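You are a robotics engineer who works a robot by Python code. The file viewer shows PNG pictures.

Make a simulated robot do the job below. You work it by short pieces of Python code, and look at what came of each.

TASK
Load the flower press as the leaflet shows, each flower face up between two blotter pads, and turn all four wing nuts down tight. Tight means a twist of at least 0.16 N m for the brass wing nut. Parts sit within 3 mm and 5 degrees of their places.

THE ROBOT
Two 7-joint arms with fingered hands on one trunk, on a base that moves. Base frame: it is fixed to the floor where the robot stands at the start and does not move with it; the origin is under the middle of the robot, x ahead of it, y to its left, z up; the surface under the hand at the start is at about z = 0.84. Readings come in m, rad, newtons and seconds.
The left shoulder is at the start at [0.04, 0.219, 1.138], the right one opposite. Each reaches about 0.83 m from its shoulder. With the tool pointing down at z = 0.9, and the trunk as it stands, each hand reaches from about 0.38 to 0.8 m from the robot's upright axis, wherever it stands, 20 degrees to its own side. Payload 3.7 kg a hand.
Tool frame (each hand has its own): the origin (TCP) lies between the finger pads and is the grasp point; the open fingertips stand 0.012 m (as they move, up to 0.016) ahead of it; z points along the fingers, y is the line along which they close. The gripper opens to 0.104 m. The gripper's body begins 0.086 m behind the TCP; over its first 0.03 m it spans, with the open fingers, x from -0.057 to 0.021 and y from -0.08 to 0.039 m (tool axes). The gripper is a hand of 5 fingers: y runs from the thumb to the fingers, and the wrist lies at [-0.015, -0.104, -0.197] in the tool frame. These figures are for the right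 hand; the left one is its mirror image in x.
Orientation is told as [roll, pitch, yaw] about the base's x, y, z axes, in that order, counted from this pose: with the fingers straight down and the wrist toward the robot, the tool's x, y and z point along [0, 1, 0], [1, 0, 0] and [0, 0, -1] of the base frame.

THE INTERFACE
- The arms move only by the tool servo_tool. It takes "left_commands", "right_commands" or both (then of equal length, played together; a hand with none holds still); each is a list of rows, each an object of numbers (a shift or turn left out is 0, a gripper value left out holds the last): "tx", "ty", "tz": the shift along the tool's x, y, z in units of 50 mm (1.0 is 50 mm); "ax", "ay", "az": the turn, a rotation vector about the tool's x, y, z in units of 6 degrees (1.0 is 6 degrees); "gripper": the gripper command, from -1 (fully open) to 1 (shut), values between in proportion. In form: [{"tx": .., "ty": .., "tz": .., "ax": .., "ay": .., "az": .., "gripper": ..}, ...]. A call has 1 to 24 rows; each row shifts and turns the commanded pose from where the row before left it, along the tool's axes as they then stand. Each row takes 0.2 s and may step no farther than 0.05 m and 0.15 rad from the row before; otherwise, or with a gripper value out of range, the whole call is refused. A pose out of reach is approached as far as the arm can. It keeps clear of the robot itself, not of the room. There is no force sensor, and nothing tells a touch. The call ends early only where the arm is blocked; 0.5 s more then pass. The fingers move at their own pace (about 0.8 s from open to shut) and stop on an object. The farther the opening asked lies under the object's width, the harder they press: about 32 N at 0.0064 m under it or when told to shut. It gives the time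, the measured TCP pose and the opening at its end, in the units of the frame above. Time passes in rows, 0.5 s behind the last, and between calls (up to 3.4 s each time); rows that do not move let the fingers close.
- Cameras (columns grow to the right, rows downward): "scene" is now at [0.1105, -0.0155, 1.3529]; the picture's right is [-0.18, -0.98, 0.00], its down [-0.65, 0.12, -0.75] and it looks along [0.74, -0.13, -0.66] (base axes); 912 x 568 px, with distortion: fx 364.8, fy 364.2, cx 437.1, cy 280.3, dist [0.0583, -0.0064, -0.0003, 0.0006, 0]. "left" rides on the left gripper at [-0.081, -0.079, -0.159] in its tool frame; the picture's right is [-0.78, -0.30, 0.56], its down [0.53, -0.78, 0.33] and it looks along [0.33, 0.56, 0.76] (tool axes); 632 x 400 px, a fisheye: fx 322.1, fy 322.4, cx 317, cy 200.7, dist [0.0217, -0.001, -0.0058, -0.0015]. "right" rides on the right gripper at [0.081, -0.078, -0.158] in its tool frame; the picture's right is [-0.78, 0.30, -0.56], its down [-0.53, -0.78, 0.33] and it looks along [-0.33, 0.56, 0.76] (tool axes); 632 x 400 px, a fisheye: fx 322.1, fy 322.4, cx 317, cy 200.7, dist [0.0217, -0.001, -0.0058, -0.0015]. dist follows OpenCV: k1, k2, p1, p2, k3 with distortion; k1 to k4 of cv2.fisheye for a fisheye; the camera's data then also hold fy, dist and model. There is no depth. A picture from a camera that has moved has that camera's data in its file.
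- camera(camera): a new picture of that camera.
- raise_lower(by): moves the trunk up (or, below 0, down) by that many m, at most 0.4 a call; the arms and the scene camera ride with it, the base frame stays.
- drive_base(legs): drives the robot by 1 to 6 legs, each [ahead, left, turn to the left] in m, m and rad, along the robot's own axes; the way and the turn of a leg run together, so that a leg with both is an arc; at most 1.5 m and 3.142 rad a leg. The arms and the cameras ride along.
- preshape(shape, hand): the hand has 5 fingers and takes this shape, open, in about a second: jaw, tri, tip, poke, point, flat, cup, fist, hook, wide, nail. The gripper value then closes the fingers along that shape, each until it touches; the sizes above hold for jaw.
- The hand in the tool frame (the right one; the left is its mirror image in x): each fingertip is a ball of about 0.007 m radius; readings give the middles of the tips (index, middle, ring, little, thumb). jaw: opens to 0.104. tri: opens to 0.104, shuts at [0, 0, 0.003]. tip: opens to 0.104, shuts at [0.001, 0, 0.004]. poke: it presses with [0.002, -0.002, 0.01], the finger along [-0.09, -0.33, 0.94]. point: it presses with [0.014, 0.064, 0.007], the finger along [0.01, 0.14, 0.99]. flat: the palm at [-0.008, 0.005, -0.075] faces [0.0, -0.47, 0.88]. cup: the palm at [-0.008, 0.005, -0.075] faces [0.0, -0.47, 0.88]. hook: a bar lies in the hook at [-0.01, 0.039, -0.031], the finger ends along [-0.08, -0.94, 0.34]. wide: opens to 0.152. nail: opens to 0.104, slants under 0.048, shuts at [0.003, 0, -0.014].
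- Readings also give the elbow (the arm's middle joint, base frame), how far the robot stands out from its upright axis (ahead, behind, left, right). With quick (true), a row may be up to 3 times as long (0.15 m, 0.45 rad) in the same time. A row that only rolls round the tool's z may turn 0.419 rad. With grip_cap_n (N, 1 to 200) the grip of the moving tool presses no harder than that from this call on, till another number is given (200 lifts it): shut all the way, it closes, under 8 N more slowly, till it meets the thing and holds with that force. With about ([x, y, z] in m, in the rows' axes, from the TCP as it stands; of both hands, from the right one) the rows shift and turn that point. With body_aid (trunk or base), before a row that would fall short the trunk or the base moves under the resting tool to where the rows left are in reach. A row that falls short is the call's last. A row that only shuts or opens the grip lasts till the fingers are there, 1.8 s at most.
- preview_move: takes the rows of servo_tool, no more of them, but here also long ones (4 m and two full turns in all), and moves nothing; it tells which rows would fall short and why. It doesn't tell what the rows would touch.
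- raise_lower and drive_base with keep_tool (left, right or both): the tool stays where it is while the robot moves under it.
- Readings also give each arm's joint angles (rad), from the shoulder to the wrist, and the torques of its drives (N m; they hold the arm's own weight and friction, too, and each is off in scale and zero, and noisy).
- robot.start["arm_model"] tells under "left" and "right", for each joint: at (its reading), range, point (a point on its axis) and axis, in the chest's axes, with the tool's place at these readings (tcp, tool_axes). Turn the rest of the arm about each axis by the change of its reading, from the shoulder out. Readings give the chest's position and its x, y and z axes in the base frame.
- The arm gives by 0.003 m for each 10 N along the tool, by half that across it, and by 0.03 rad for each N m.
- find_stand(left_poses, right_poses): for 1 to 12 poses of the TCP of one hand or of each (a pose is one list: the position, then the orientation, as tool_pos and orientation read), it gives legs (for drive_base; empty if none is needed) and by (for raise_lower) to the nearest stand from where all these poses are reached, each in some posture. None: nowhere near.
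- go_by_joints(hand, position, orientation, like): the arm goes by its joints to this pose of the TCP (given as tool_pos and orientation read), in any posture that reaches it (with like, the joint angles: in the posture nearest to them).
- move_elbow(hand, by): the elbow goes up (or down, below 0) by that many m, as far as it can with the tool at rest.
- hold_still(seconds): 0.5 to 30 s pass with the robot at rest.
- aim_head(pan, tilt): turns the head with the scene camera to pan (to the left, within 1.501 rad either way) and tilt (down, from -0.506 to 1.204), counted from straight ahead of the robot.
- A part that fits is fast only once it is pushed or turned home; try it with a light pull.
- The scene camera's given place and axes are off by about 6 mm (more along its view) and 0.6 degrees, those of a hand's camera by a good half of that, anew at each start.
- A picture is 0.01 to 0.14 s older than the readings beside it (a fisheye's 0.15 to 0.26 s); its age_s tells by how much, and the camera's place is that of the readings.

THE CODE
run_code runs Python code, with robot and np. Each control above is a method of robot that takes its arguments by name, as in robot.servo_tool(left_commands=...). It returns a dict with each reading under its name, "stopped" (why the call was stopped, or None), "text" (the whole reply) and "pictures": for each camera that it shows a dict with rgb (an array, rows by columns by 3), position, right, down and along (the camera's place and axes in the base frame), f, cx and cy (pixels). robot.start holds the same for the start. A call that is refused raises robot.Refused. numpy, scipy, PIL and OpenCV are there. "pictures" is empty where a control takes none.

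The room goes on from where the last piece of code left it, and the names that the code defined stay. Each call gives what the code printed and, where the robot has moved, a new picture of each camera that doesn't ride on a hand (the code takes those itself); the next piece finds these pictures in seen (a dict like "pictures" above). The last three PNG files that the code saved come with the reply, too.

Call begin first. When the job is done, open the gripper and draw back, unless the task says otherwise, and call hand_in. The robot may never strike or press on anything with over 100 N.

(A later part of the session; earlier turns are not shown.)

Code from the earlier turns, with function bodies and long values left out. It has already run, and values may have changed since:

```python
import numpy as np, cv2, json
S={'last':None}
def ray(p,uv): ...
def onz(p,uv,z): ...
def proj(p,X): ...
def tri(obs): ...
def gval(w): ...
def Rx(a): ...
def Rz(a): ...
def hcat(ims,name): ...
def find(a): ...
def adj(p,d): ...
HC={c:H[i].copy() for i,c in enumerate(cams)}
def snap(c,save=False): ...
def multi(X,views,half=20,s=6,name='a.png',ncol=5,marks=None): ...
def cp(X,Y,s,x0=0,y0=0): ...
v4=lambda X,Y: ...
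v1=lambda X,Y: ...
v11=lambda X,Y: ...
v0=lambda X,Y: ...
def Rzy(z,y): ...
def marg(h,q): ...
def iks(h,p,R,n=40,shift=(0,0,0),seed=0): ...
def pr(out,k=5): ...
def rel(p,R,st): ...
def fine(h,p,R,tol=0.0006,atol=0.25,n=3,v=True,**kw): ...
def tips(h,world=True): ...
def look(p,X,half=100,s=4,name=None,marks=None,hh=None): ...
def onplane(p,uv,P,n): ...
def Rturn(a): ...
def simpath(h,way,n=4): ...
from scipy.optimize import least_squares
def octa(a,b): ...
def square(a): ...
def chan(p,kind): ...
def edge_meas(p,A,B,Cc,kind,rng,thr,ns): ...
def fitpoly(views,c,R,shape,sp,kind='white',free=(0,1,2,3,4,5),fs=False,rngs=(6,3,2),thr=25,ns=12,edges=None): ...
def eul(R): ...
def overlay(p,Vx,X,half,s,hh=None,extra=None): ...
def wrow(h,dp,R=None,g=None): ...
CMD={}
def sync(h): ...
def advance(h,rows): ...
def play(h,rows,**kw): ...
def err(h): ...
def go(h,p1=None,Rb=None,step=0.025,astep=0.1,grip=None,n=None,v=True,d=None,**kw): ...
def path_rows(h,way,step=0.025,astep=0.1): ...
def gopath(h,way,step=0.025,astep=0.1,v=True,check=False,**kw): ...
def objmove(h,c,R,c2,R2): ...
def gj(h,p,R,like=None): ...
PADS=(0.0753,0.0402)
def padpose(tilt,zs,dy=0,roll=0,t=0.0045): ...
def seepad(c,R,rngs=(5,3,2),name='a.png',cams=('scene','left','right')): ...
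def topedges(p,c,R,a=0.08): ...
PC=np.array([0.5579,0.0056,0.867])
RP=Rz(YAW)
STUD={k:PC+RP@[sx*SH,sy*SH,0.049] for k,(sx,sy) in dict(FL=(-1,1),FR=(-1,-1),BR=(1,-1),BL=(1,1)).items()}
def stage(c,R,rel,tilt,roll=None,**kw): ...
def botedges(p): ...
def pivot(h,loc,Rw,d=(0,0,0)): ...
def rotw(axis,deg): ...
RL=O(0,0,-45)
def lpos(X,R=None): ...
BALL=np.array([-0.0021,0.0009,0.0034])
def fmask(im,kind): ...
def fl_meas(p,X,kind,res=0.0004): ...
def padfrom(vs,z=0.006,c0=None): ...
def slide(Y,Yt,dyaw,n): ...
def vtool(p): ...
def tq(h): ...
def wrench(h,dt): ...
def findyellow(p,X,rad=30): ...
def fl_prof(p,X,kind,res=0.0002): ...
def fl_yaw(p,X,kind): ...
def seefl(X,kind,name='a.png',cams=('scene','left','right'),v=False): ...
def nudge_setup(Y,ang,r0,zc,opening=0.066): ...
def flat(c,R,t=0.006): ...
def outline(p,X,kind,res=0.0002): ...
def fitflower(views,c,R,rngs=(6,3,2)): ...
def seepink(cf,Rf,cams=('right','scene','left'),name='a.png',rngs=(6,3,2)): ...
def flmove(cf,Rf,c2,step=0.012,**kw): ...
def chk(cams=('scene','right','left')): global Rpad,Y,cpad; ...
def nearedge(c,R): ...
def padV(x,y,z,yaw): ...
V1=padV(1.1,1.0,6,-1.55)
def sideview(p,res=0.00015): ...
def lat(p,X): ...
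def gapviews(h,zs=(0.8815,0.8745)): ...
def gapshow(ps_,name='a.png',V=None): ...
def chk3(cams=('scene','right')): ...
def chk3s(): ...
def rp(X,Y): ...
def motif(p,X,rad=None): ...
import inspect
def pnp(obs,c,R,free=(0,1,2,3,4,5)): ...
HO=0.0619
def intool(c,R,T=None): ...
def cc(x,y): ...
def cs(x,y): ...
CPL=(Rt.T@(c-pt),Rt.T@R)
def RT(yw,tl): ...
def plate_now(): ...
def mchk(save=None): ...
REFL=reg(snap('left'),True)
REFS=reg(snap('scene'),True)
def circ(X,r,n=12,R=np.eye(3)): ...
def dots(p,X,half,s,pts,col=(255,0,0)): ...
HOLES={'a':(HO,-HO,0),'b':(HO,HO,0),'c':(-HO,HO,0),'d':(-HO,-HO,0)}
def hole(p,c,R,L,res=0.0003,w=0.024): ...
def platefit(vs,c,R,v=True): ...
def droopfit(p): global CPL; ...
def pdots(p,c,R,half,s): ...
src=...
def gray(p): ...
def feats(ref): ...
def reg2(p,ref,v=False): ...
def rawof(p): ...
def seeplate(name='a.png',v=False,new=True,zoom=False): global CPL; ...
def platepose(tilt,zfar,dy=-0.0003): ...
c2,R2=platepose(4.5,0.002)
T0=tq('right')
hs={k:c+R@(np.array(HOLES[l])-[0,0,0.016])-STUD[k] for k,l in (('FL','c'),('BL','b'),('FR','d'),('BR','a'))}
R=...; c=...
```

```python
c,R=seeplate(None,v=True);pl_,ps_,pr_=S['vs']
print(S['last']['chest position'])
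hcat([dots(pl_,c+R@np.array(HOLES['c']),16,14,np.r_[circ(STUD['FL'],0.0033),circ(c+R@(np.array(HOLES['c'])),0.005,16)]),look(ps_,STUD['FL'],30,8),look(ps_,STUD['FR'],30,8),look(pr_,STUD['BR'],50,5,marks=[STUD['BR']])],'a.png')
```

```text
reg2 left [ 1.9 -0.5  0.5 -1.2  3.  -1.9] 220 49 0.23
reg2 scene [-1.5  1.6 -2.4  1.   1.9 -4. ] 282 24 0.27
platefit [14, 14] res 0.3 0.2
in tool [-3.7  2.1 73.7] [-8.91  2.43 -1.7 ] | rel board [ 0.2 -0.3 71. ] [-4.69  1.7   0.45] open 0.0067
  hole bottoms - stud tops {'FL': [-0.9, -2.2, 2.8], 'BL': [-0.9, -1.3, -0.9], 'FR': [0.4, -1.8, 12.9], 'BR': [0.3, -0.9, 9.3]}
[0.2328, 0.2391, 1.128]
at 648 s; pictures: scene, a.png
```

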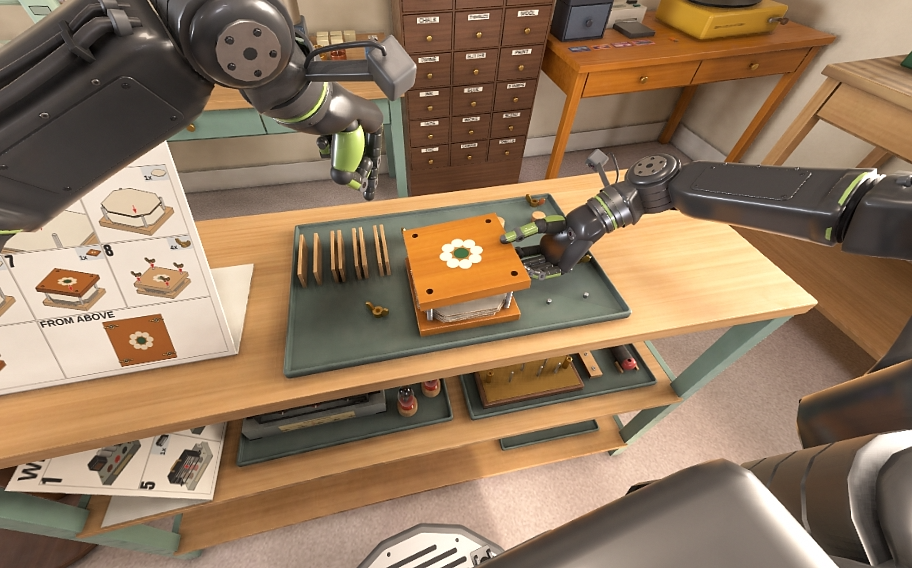

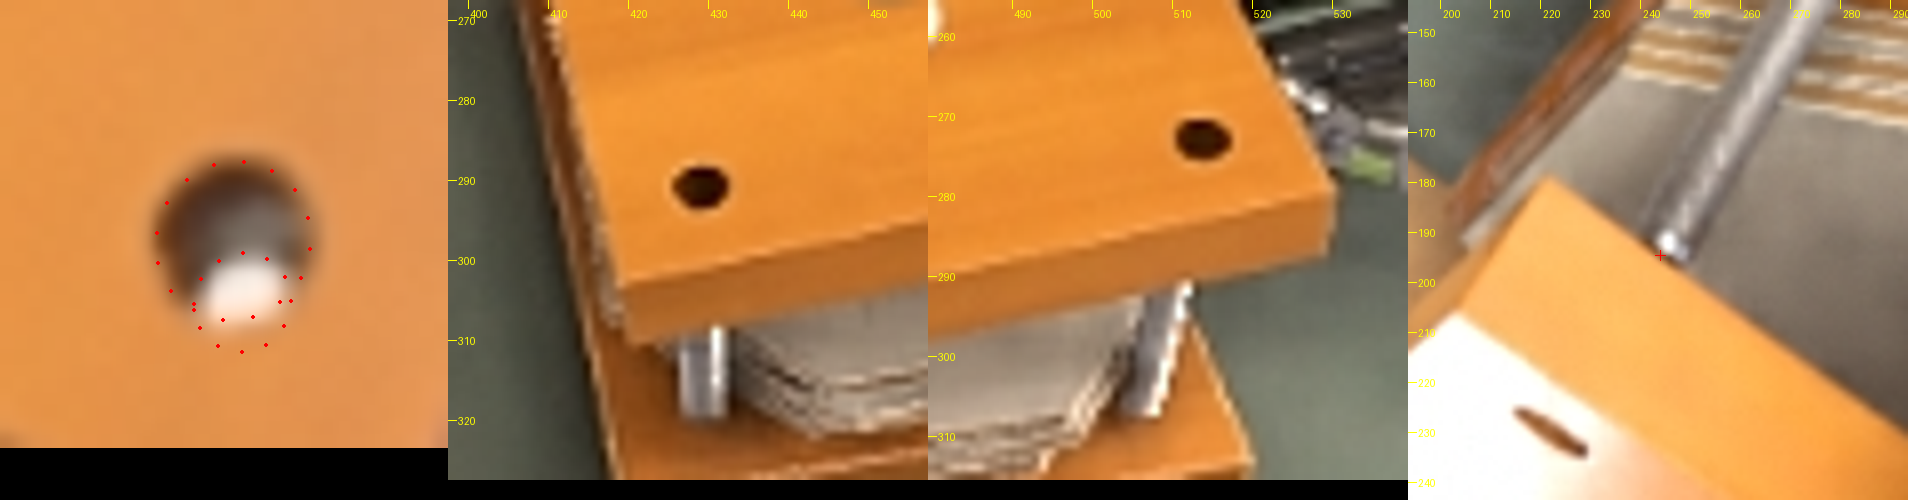

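```python
def holeview(name='a.png'):
    pl_,ps_,pr_=S['vs']
    hcat([dots(pl_,c+R@np.array(HOLES['c']),16,12,np.r_[circ(STUD['FL'],0.0033)]),look(pl_,STUD['BL'],20,9),look(ps_,PC+[0,0,0.04],75,4),look(pr_,STUD['BR']+[-0.02,0,-0.01],80,3.2,marks=[STUD['BR']])],name)
go('right',d=(0.0005,0.0014,0),step=0.002)
c,R=seeplate(None);T0=tq('right')
hs={k:c+R@(np.array(HOLES[l])-[0,0,0.016])-STUD[k] for k,l in (('FL','c'),('BL','b'),('FR','d'),('BR','a'))}
if max(np.linalg.norm(hs[k][:2]) for k in('FL','BL'))<0.0015:
    go('right',d=(0,0,-0.006),step=0.0015)
    c,R=seeplate(None);print(wrench('right',tq('right')-T0))
holeview()
```

```text
right cmd [ 0.5631 -0.0696  0.9332] err [ 0.2  2.3 -0. ] [ 0.2  0.6 -0.4] open 0.0067
platefit [14, 14] res 0.5 0.2
in tool [-3.2  0.7 74.3] [-8.83  2.35 -1.82] | rel board [ 0.8  1.2 70.9] [-4.65  1.7   0.44] open 0.0067
  hole bottoms - stud tops {'FL': [-0.2, -0.8, 2.7], 'BL': [-0.3, 0.2, -0.9], 'FR': [1.0, -0.4, 12.8], 'BR': [1.0, 0.6, 9.1]}
right cmd [ 0.5631 -0.0696  0.9272] err [-0.2  2.7  0.2] [ 0.1  0.6 -0.4] open 0.0068
platefit [14, 14] res 0.4 0.2
in tool [-3.   1.  73.2] [-8.86  0.26 -2.44] | rel board [ 0.7  0.6 64.6] [-4.73 -0.31 -0.38] open 0.0068
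  hole bottoms - stud tops {'FL': [1.3, -0.5, -5.8], 'BL': [1.2, -1.4, -5.1], 'FR': [0.4, -0.1, 4.4], 'BR': [0.4, -0.9, 5.1]}
[ 0.7973  0.8351 -0.3296]
at 651 s; pictures: scene, a.png
```

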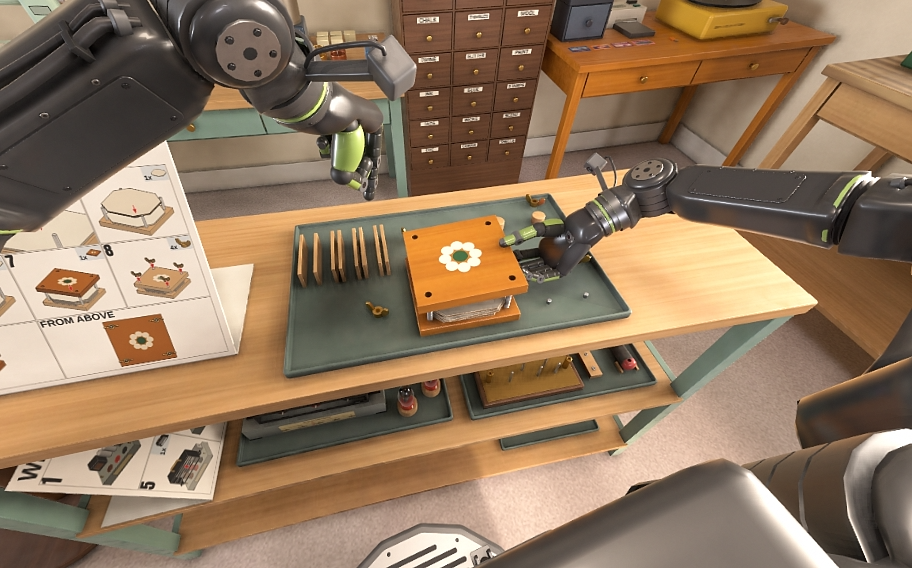

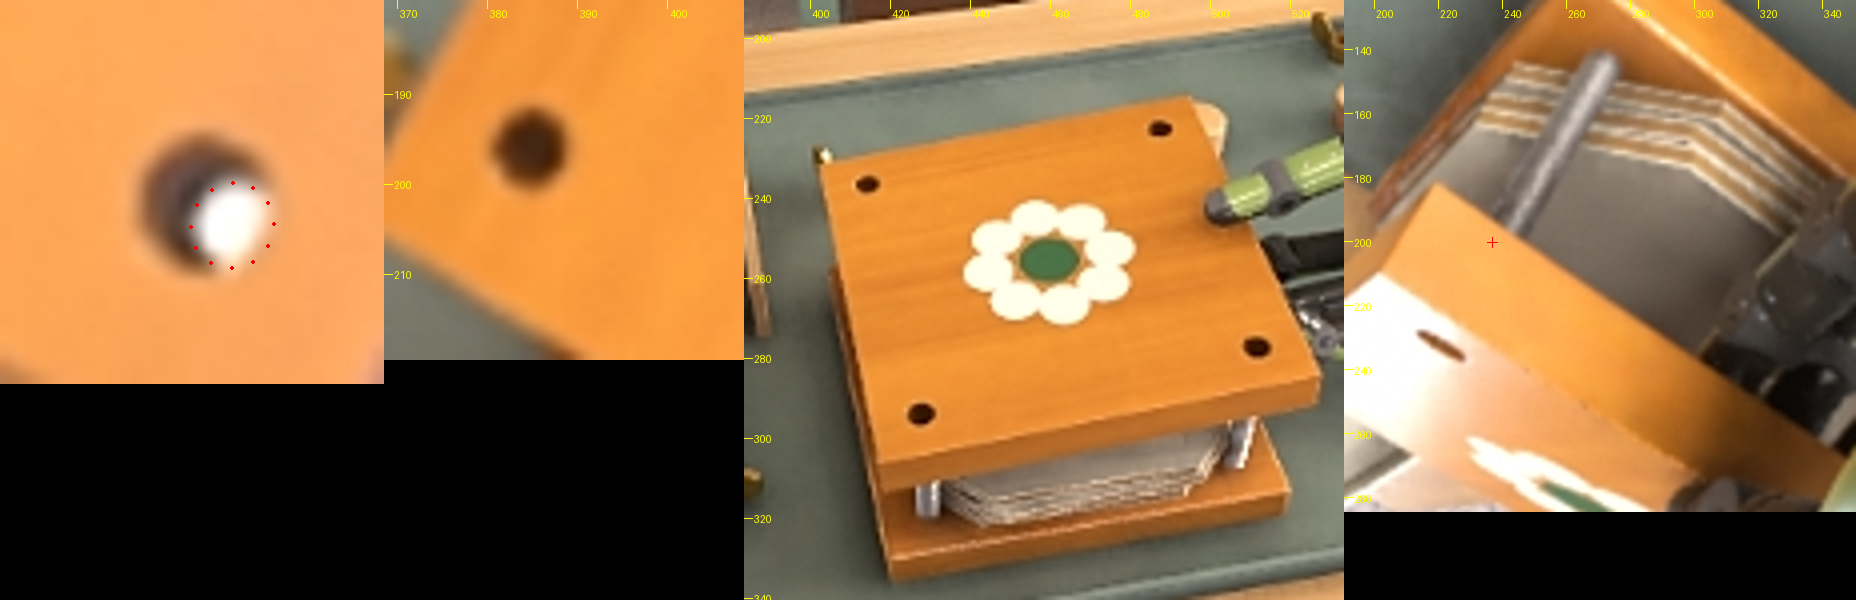

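```python
pt,Rt=CMD['right']
go('right',pt+[0,0.0008,0],Rt@Rx(-8),n=8)
c,R=seeplate(None);print(wrench('right',tq('right')-T0));print(tips('right'))
holeview()
```

```text
right cmd [ 0.5631 -0.0688  0.9272] err [-0.9  3.3  0.2] [ 0.4  0.2 -0.2] open 0.0071
platefit [14, 14] res 0.6 0.15000000000000002
in tool [-2.9 -3.4 73.3] [-5.78  0.86 -2.02] | rel board [-0.   2.2 59.1] [-9.41 -0.38  0.13] open 0.0071
  hole bottoms - stud tops {'FL': [-0.0, -1.3, -16.2], 'BL': [-0.0, -1.1, -15.4], 'FR': [0.2, 0.3, 4.0], 'BR': [0.2, 0.6, 4.8]}
[-0.7209  0.9517  1.7239]
[[ 0.5687 -0.062   0.915 ]
 [ 0.553  -0.0625  0.9153]
 [ 0.5352 -0.0675  0.9148]
 [ 0.5204 -0.079   0.9201]
 [ 0.5616 -0.0614  0.9426]]
at 653 s; pictures: scene, a.png
```

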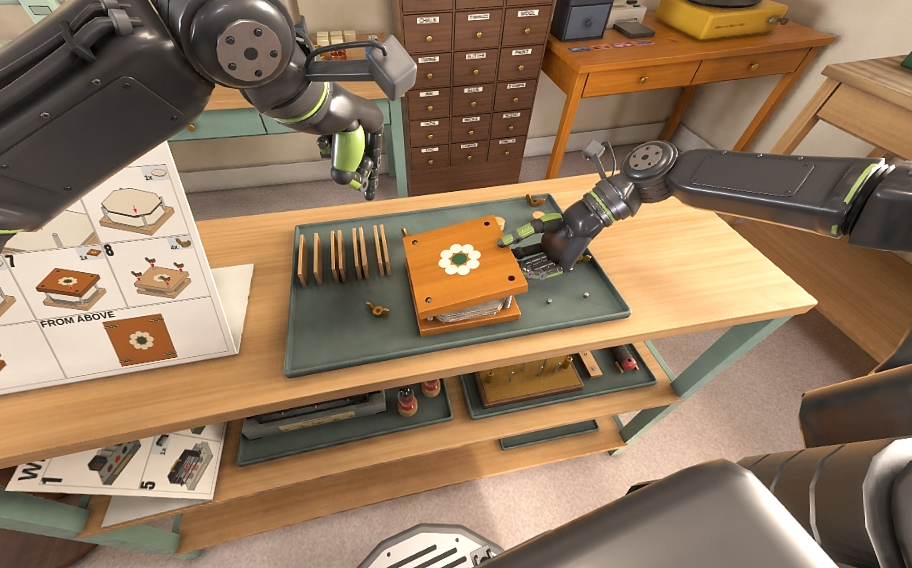

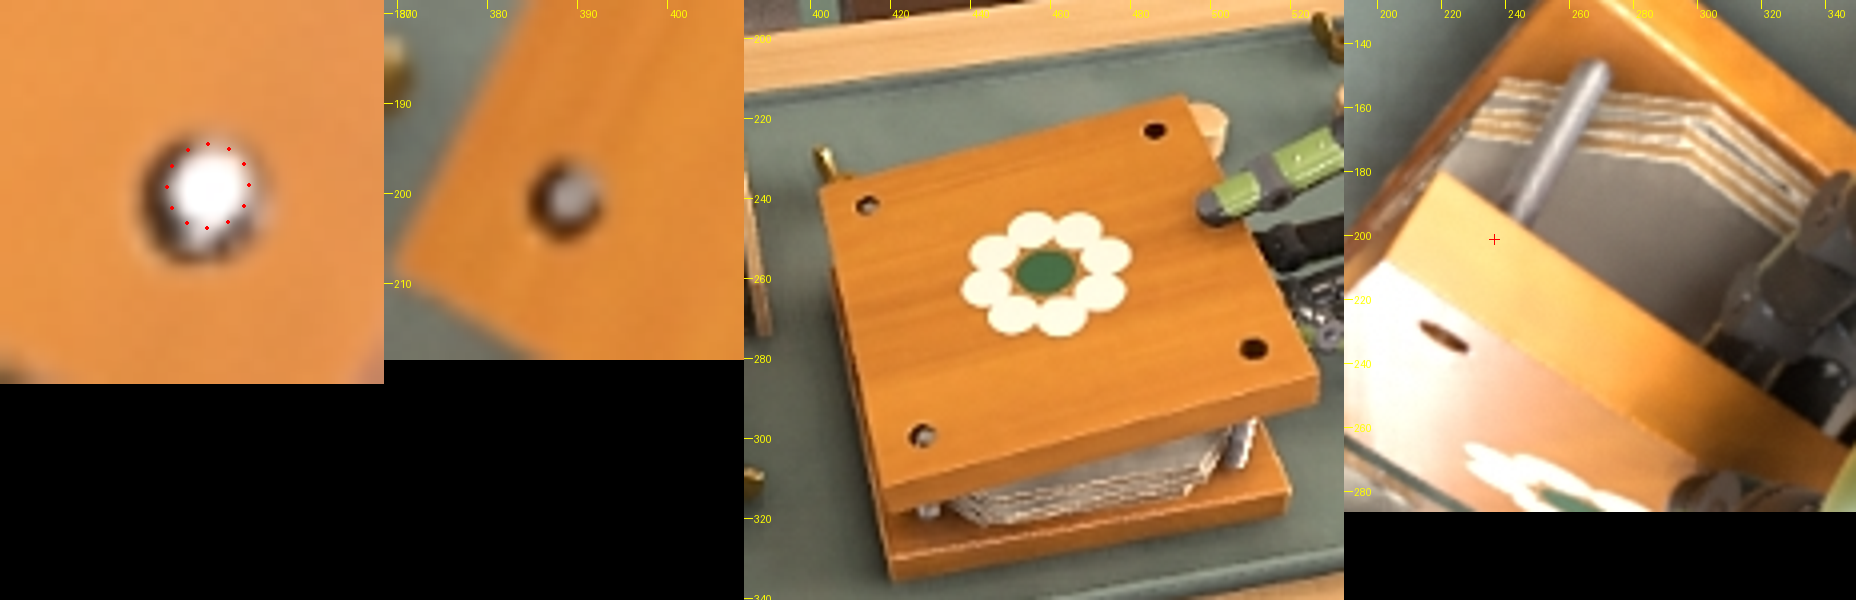

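```python
go('right',d=(0,-0.0003,-0.007),step=0.0012)
c,R=seeplate(None);print(wrench('right',tq('right')-T0));print(tips('right'))
holeview()
```

```text
right cmd [ 0.5631 -0.0691  0.9202] err [-1.3  2.6  0.6] [ 0.5  0.2 -0.2] open 0.0066
platefit [14, 14] res 0.4 0.1
in tool [-3.5 -4.6 73.5] [-4.79  1.53 -2.14] | rel board [-1.1  1.5 53.8] [-8.27  0.26  0.03] open 0.0066
  hole bottoms - stud tops {'FL': [-1.3, -1.4, -19.6], 'BL': [-1.3, -1.4, -20.2], 'FR': [-1.1, -0.2, -1.8], 'BR': [-1.1, -0.1, -2.4]}
[-1.0488  0.2852  3.0901]
[[ 0.5682 -0.0629  0.9084]
 [ 0.5493 -0.0635  0.9087]
 [ 0.5342 -0.0681  0.9087]
 [ 0.5206 -0.0802  0.9138]
 [ 0.5617 -0.0633  0.9337]]
at 655 s; pictures: scene, a.png
```

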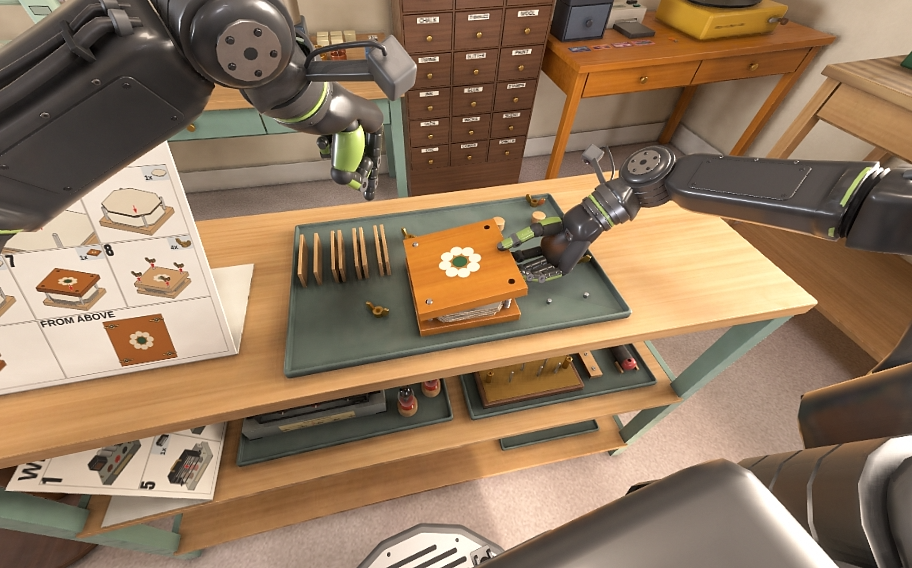

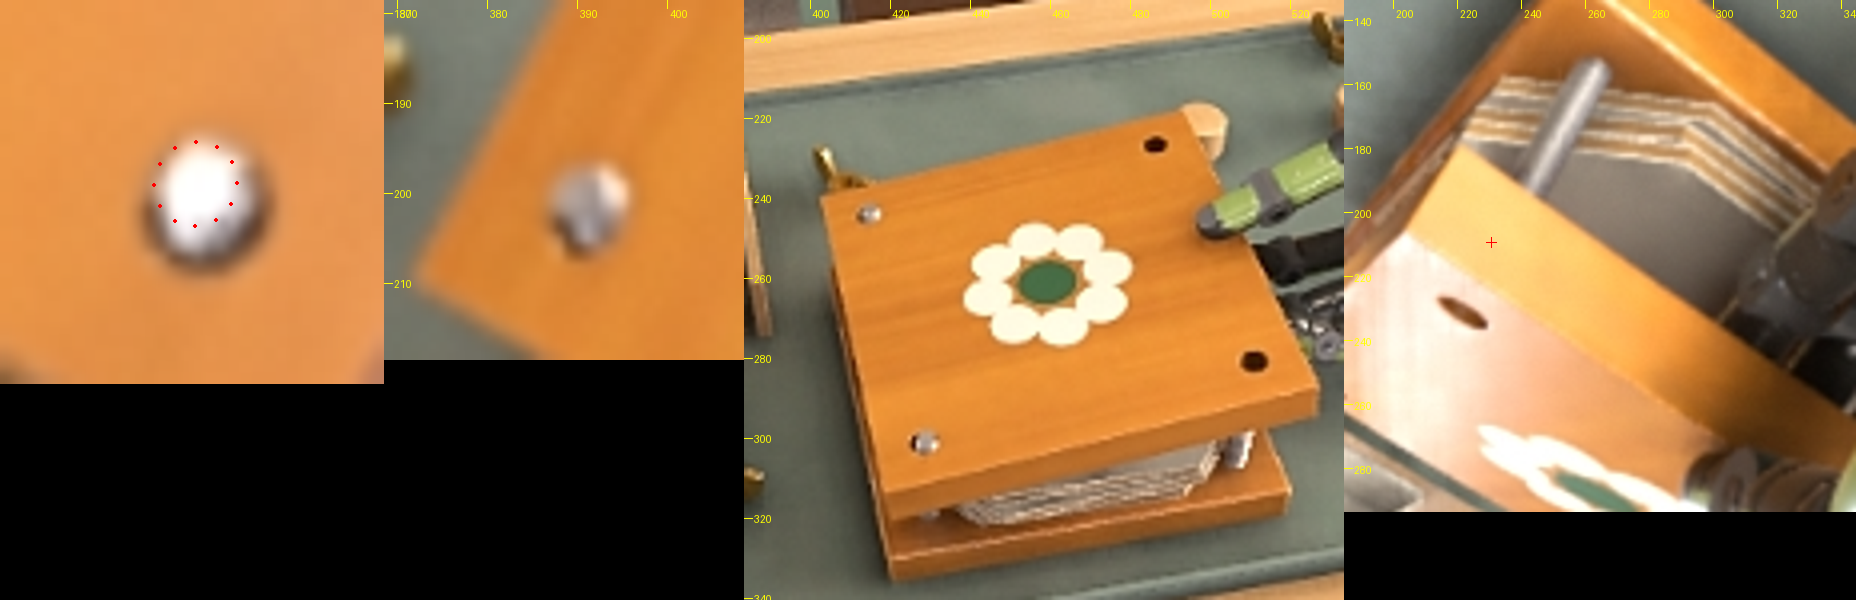

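```python
def piv(h,loc,ang,d=(0,0,0),n=None,grip=None):
    p,R=CMD[h];R2=R@Rx(ang);L=np.array(loc)
    return go(h,p+R@L-R2@L+np.array(d),R2,n=n,grip=grip)
piv('right',(0,0.012,0.004),-8,(0.0008,0,0),n=8)
print(tips('right'))
go('right',d=(0,0,0.0022),n=1,grip=gval(0.0205))
c,R=seeplate(None);print(tips('right'),tips('right',False))
holeview()
```

```text
right cmd [ 0.5638 -0.0673  0.9206] err [-1.5  1.6 -0.1] [ 0.7  0.4 -0.2] open 0.0066
[[ 0.5684 -0.0633  0.9065]
 [ 0.5514 -0.0645  0.9073]
 [ 0.534  -0.0685  0.9065]
 [ 0.5193 -0.0801  0.9141]
 [ 0.5624 -0.0604  0.9328]]
right cmd [ 0.5638 -0.0673  0.9228] err [-0.4  2.8 -0.9] [ 0.2  0.6 -0.1] open 0.0137
platefit [14, 14] res 0.7 0.1
in tool [-3.6 -8.6 71.4] [ 4.08  1.08 -1.93] | rel board [ 0.5  1.4 48.7] [-7.71 -0.13  0.25] open 0.0137
  hole bottoms - stud tops {'FL': [0.2, -1.6, -24.6], 'BL': [0.2, -1.0, -24.3], 'FR': [0.8, -0.5, -8.0], 'BR': [0.8, 0.1, -7.7]}
[[ 0.5696 -0.0629  0.9041]
 [ 0.5521 -0.0631  0.9054]
 [ 0.5352 -0.0681  0.9061]
 [ 0.5206 -0.08    0.9133]
 [ 0.5634 -0.0583  0.9371]] [[ 0.006   0.0172  0.0052]
 [-0.0115  0.0156  0.005 ]
 [-0.0285  0.0157  0.0003]
 [-0.0432  0.0108 -0.0126]
 [ 0.0003 -0.0162  0.003 ]]
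at 658 s; pictures: scene, a.png
```

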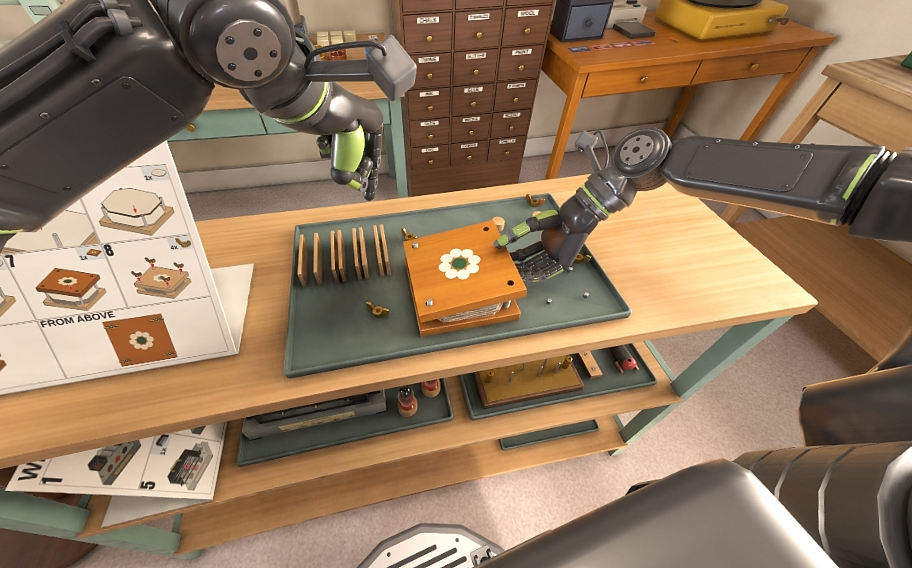

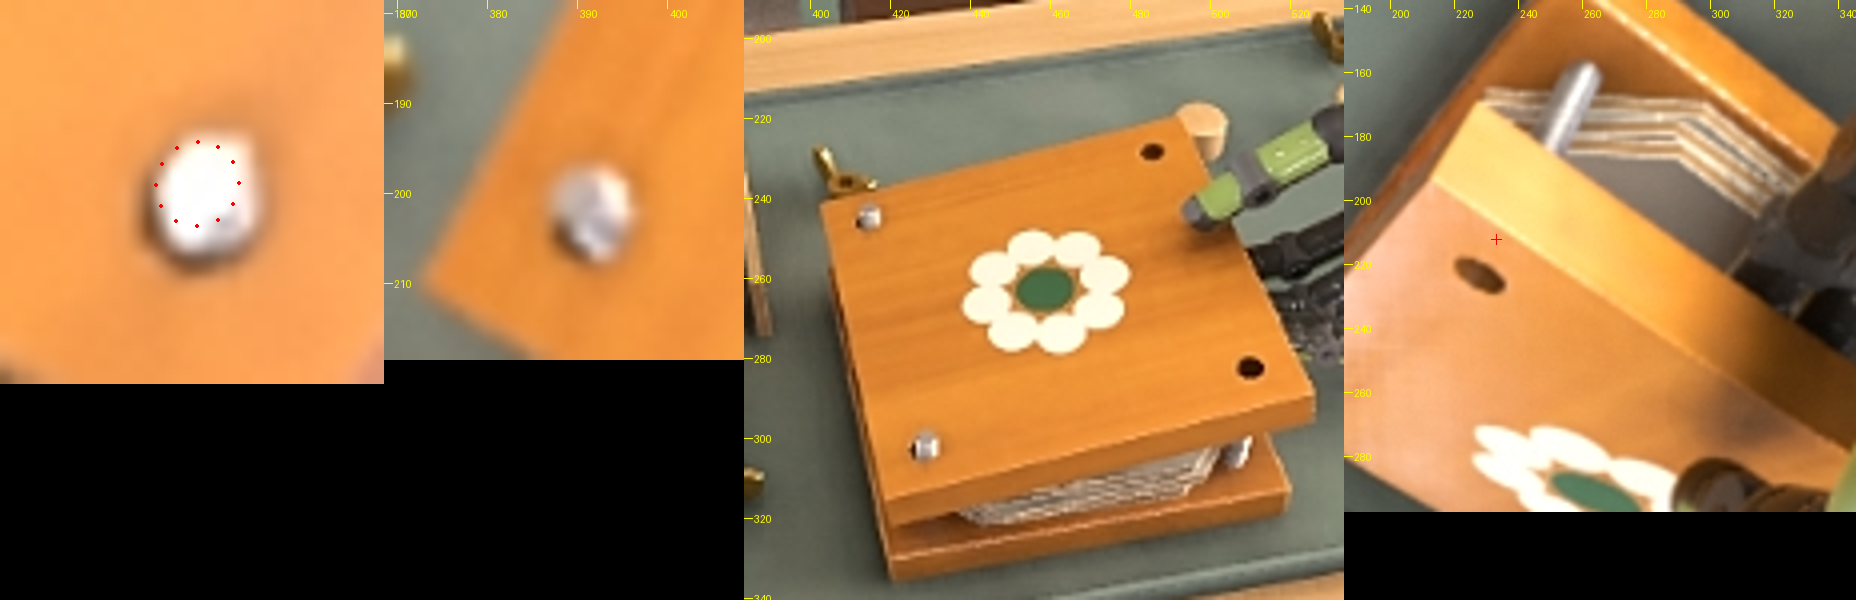

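```python
pl_,ps_,pr_=S['vs']
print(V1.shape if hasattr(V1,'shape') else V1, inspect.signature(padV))
def padpts(dx,dy,yaw,z): 
    Vx=PC+RP@np.array([dx,dy,0])+octa(*PADS)@(RP@Rz(yaw)).T;Vx[:,2]=z
    return np.concatenate([[Vx[i]+(Vx[(i+1)%8]-Vx[i])*t for t in np.linspace(0,1,6,endpoint=False)] for i in range(8)])
P3=padpts(0.0008,-0.0017,0,0.8875)
BO=np.concatenate([[PC+RP@(square(0.08)[i]*(1-t)+square(0.08)[(i+1)%4]*t) for t in np.linspace(0,1,10,endpoint=False)] for i in range(4)])
hcat([dots(pr_,np.array([0.58,-0.07,0.89]),90,5.5,np.r_[P3,BO,tips('right')]),dots(ps_,np.array([0.53,-0.075,0.89]),50,9,np.r_[P3,BO,tips('right')])],'a.png')
```

```text
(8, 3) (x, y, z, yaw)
at 658 s; pictures: a.png
```

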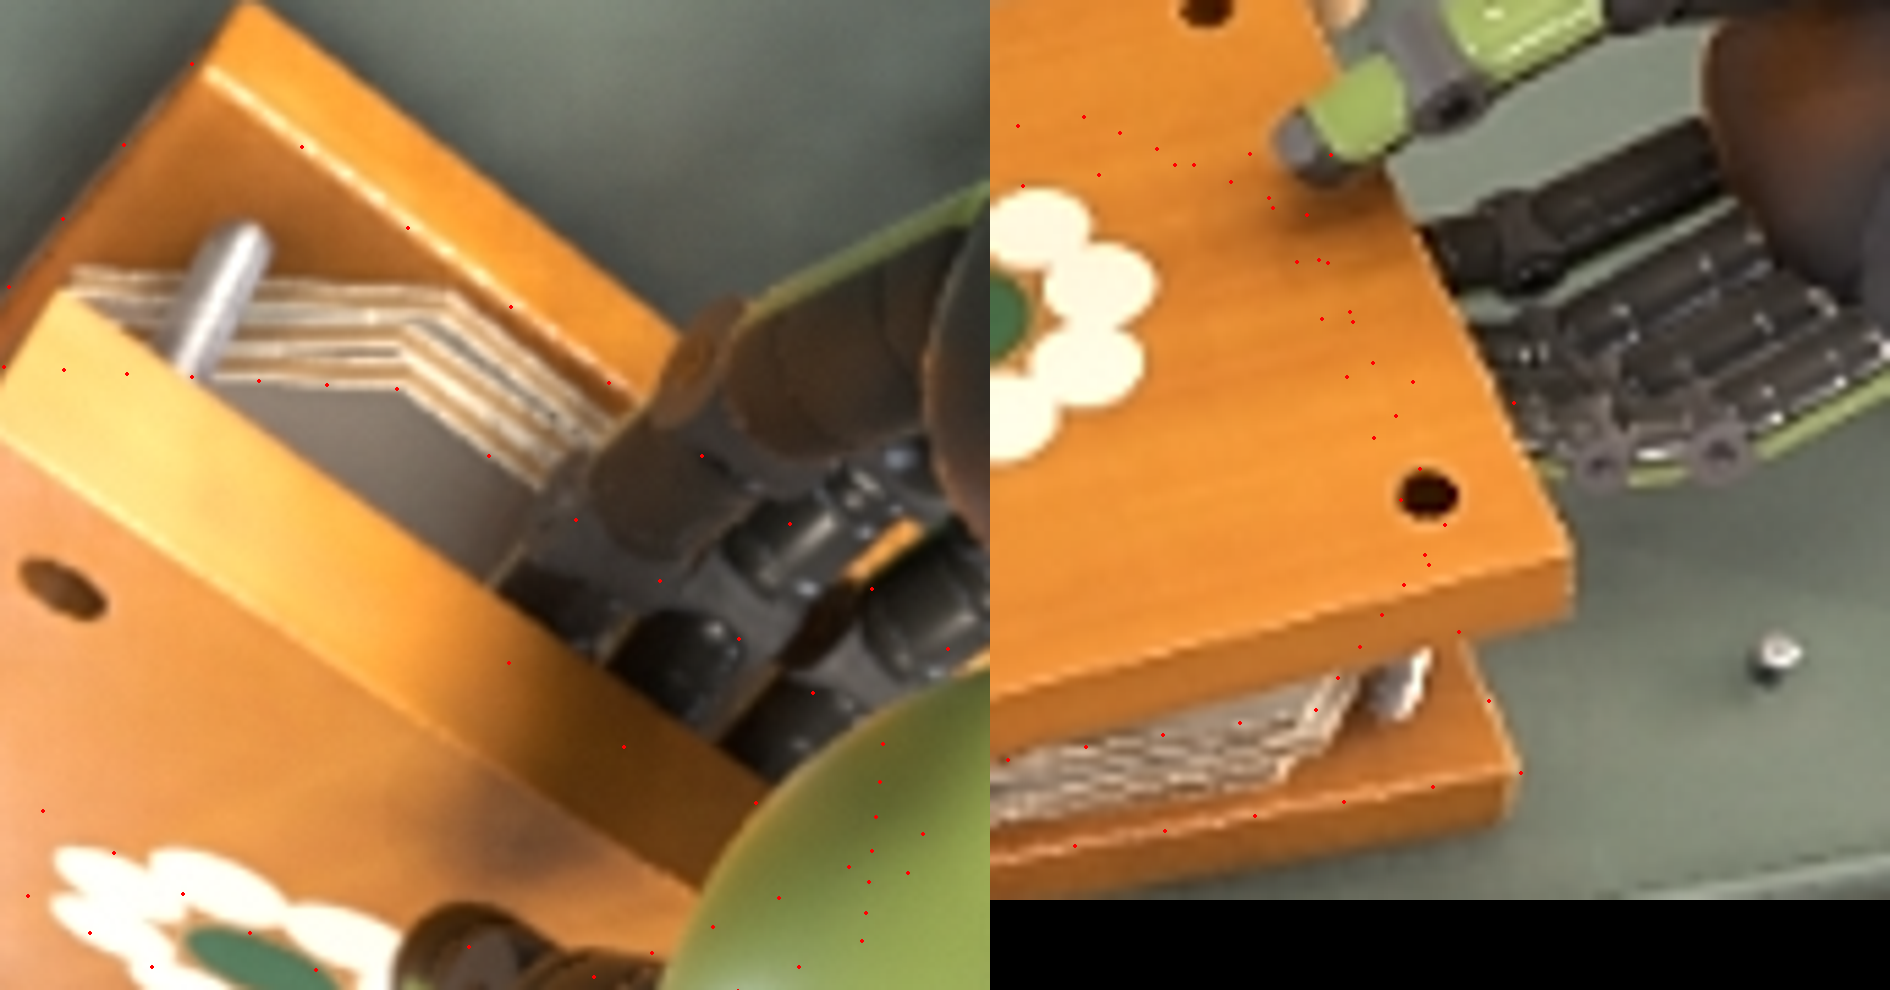

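```python
p0_,R_=CMD['right']
gopath('right',[(p0_+[0,-0.008,0],R_),(p0_+[0,-0.014,-0.003],R_),(p0_+[0,-0.020,-0.006],R_),(p0_+[0,-0.026,-0.006],R_)],step=0.0012)
go('right',d=(0,-0.012,0.002),step=0.004)
def seeplate0(c,R,name='a.png',v=False):
    robot.hold_still(seconds=0.5);pl_=reg2(snap('left'),REFL,v);ps_=reg2(snap('scene'),REFS,v);pr_=snap('right')
    us=[(p,motif(p,c,25)) for p in (pl_,ps_)];us=[o for o in us if o[1] is not None]
    if len(us)==2: c,e=tri(us)
    c,R=platefit([pl_,ps_],c,R);print('plate rel board',(RP.T@(c-PC)*1000).round(1),eul(RP.T@R));S['vs']=[pl_,ps_,pr_]
    if name: hcat([pdots(pl_,c,R,110,3),pdots(ps_,c,R,75,4.2),dots(pr_,np.array([0.58,-0.07,0.89]),90,3.5,np.r_[P3,BO])],name)
    return c,R
c,R=seeplate0(PC+[0,0,0.037],RP)
```

```text
right cmd [ 0.5638 -0.0933  0.9168] err [-0.5  3.2 -0.7] [ 0.2  0.6 -0.2] open 0.0218
right cmd [ 0.5638 -0.1053  0.9188] err [-0.2  3.6  2.8] [ 0.2  0.6 -0.3] open 0.0218
platefit [14, 13] res 0.8 0.1
plate rel board [ 0.5  1.3 45.6] [-7.12  0.24  0.24]
at 665 s; pictures: scene, a.png
```

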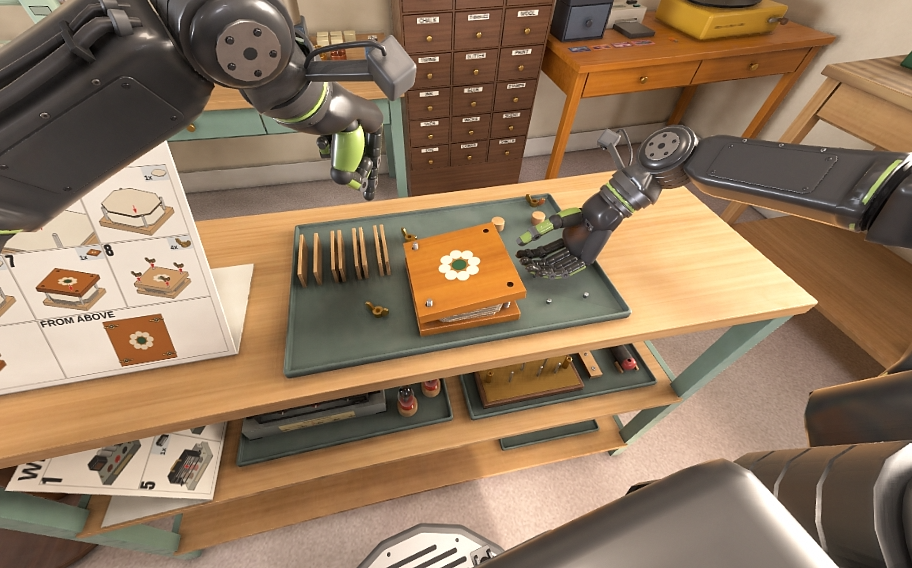

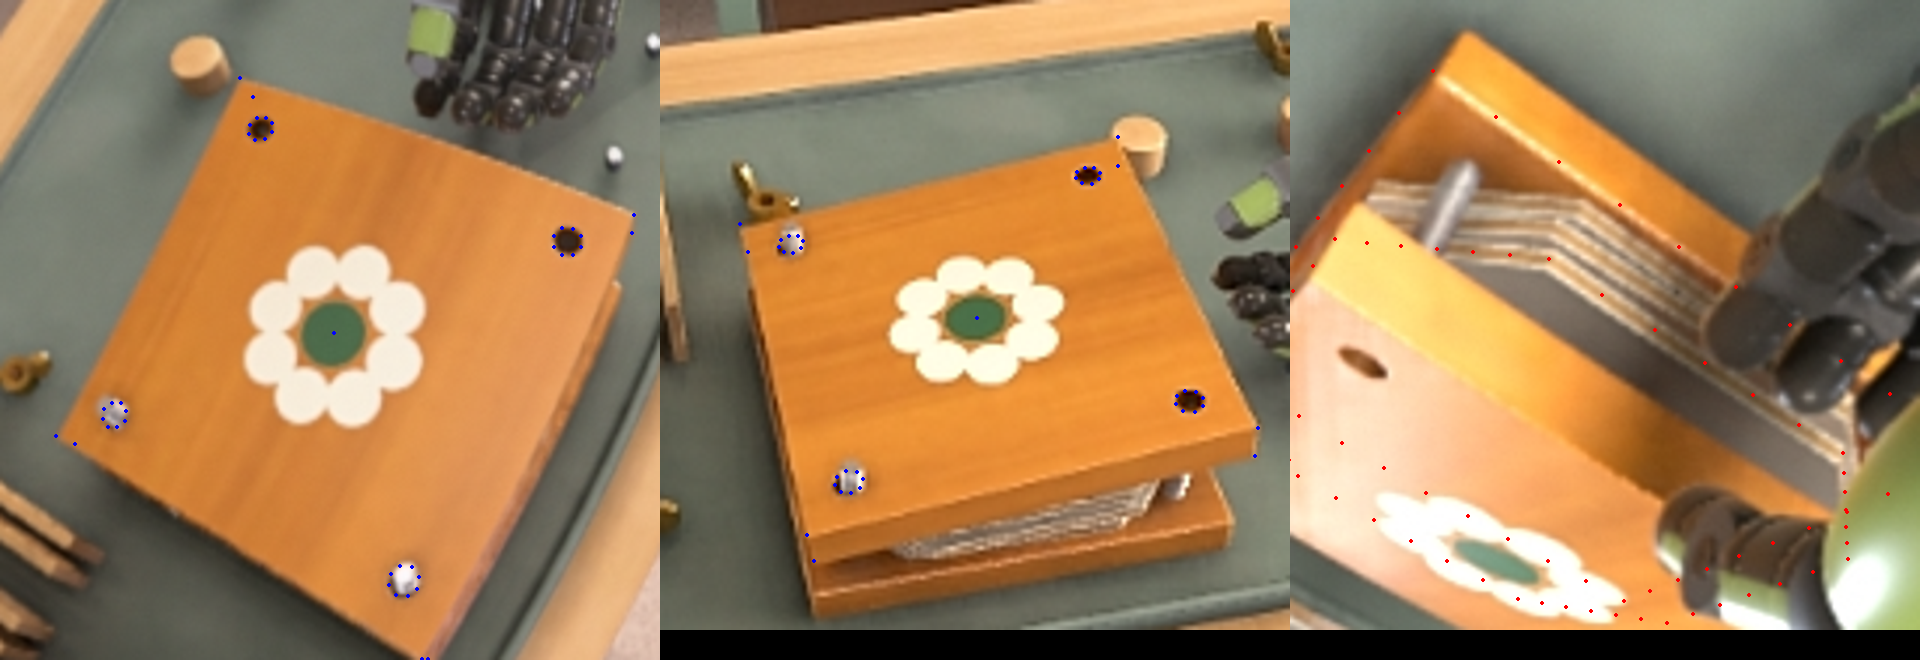

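```python
go('right',d=(0,-0.03,0.03),step=0.012)
go('right',d=(0,-0.03,0.03),step=0.02)
print(BALL,lpos(np.zeros(3)))
X=c+R@np.array([0,-0.062,0]);print(X)
gopath('left',[(lpos(X+[0,0.03,0.09]),RL),(lpos(X+[0,0,0.03]),RL)],step=0.03,check=True)
go('left',lpos(X+[0,0,0.013]),step=0.006)
robot.hold_still(seconds=0.5)
print(tips('left'))
ps_=snap('scene');pr_=snap('right')
hcat([look(ps_,X,90,4,marks=[X]),look(pr_,X,130,3,marks=[X])],'a.png')
```

```text
right cmd [ 0.5638 -0.1353  0.9488] err [0.4 2.6 1.8] [ 0.3  0.6 -0.3] open 0.0218
right cmd [ 0.5638 -0.1653  0.9788] err [-0.4  1.   0.1] [ 0.2  0.6 -0.2] open 0.0218
[-0.0021  0.0009  0.0034] [0.0008 0.0021 0.0034]
[ 0.5574 -0.0546  0.9203]
left cmd [ 0.5583 -0.0525  0.9537] err [ 0.2 -2.2  1.8] [0.1 0.1 0. ] open 0.0
left cmd [ 0.5583 -0.0525  0.9367] err [ 0.7 -0.2  0.9] [0.1 0.1 0. ] open 0.0
[[ 0.5581 -0.0548  0.9342]
 [ 0.5634 -0.0448  0.9844]
 [ 0.5717 -0.0305  0.9939]
 [ 0.5795 -0.0196  0.9992]
 [ 0.5525 -0.0543  0.9791]]
at 671 s; pictures: scene, a.png
```

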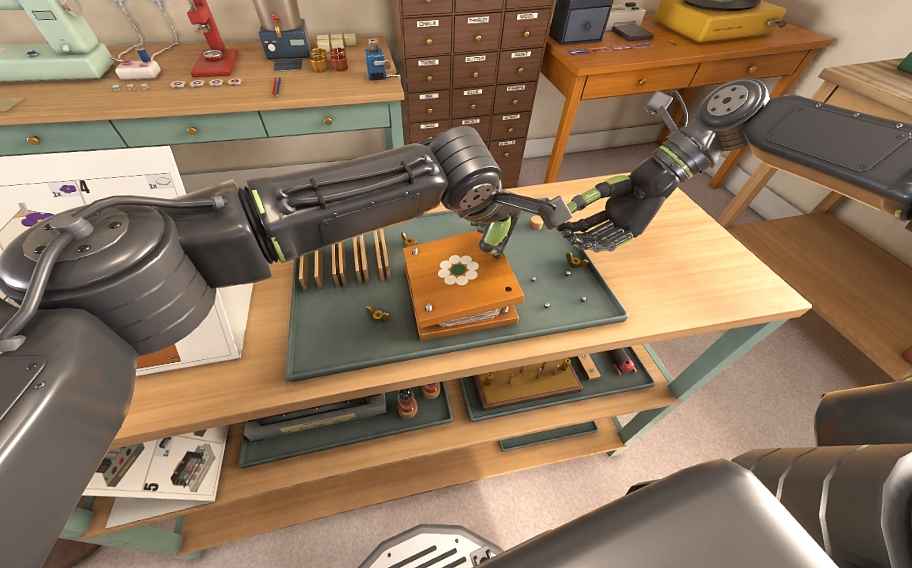

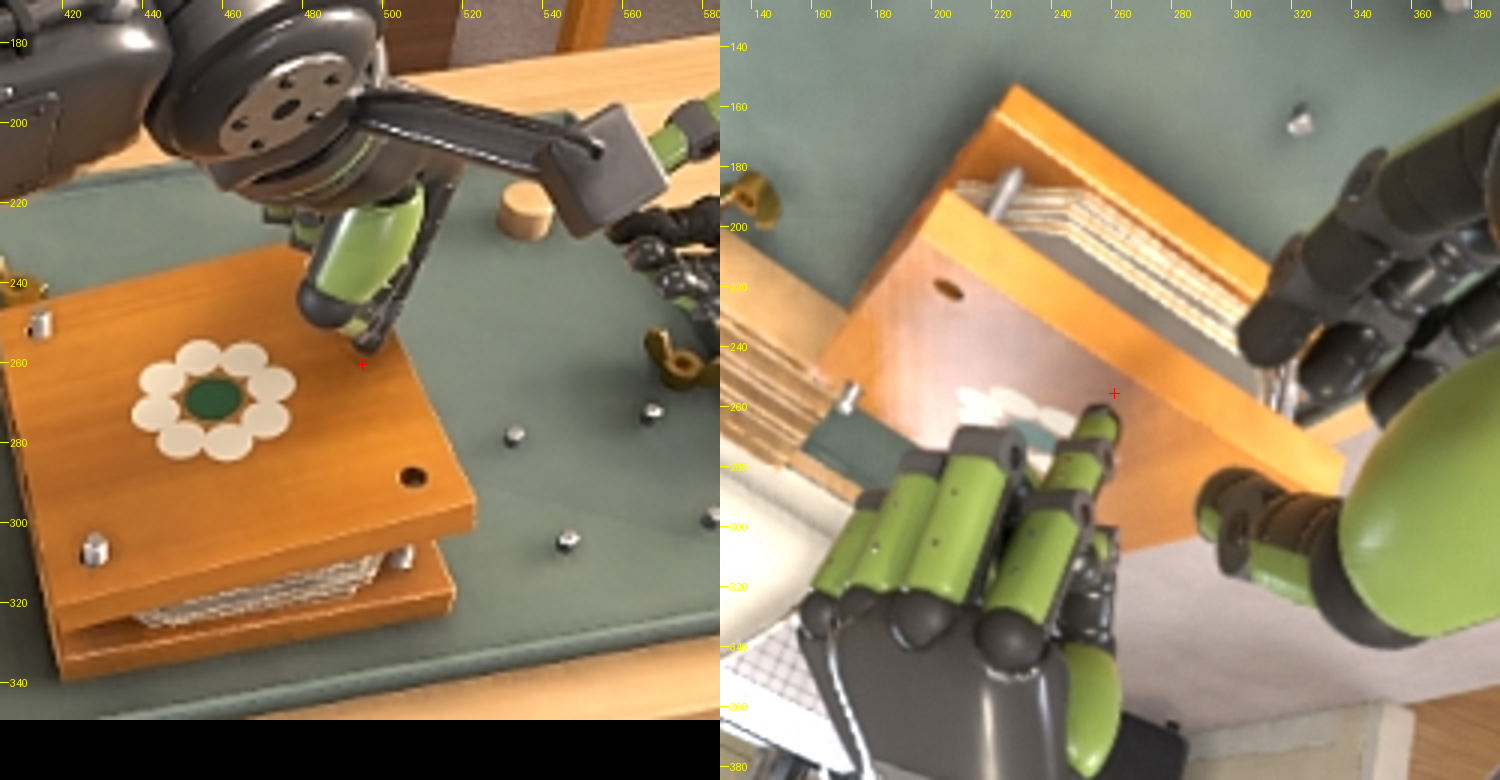

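```python
TL=tq('left');ims=[]
for dz in (-0.005,-0.003,-0.003):
    go('left',d=(0,0,dz),step=0.001)
    F=wrench('left',tq('left')-TL);print(F.round(1),tips('left')[0])
    robot.hold_still(seconds=0.5);pr_=snap('right');ims.append(look(pr_,X,110,2.8,marks=[X]))
    if np.linalg.norm(F)>12: break
hcat(ims,'a.png')
```

```text
left cmd [ 0.5583 -0.0525  0.9317] err [1.  0.3 1.2] [ 0.   0.1 -0. ] open 0.0
[-0.2 -0.1  0.1] [ 0.5584 -0.0543  0.9295]
left cmd [ 0.5583 -0.0525  0.9287] err [ 1.3 -0.2  3.6] [-0.  -0.1 -0. ] open 0.0
[1.  0.6 4.7] [ 0.5588 -0.0548  0.9289]
left cmd [ 0.5583 -0.0525  0.9257] err [ 2.  -0.9 -0. ] [0.  0.  0.1] open 0.0
[-0.2  0.1  0.4] [ 0.5595 -0.0555  0.9223]
at 676 s; pictures: scene, a.png
```

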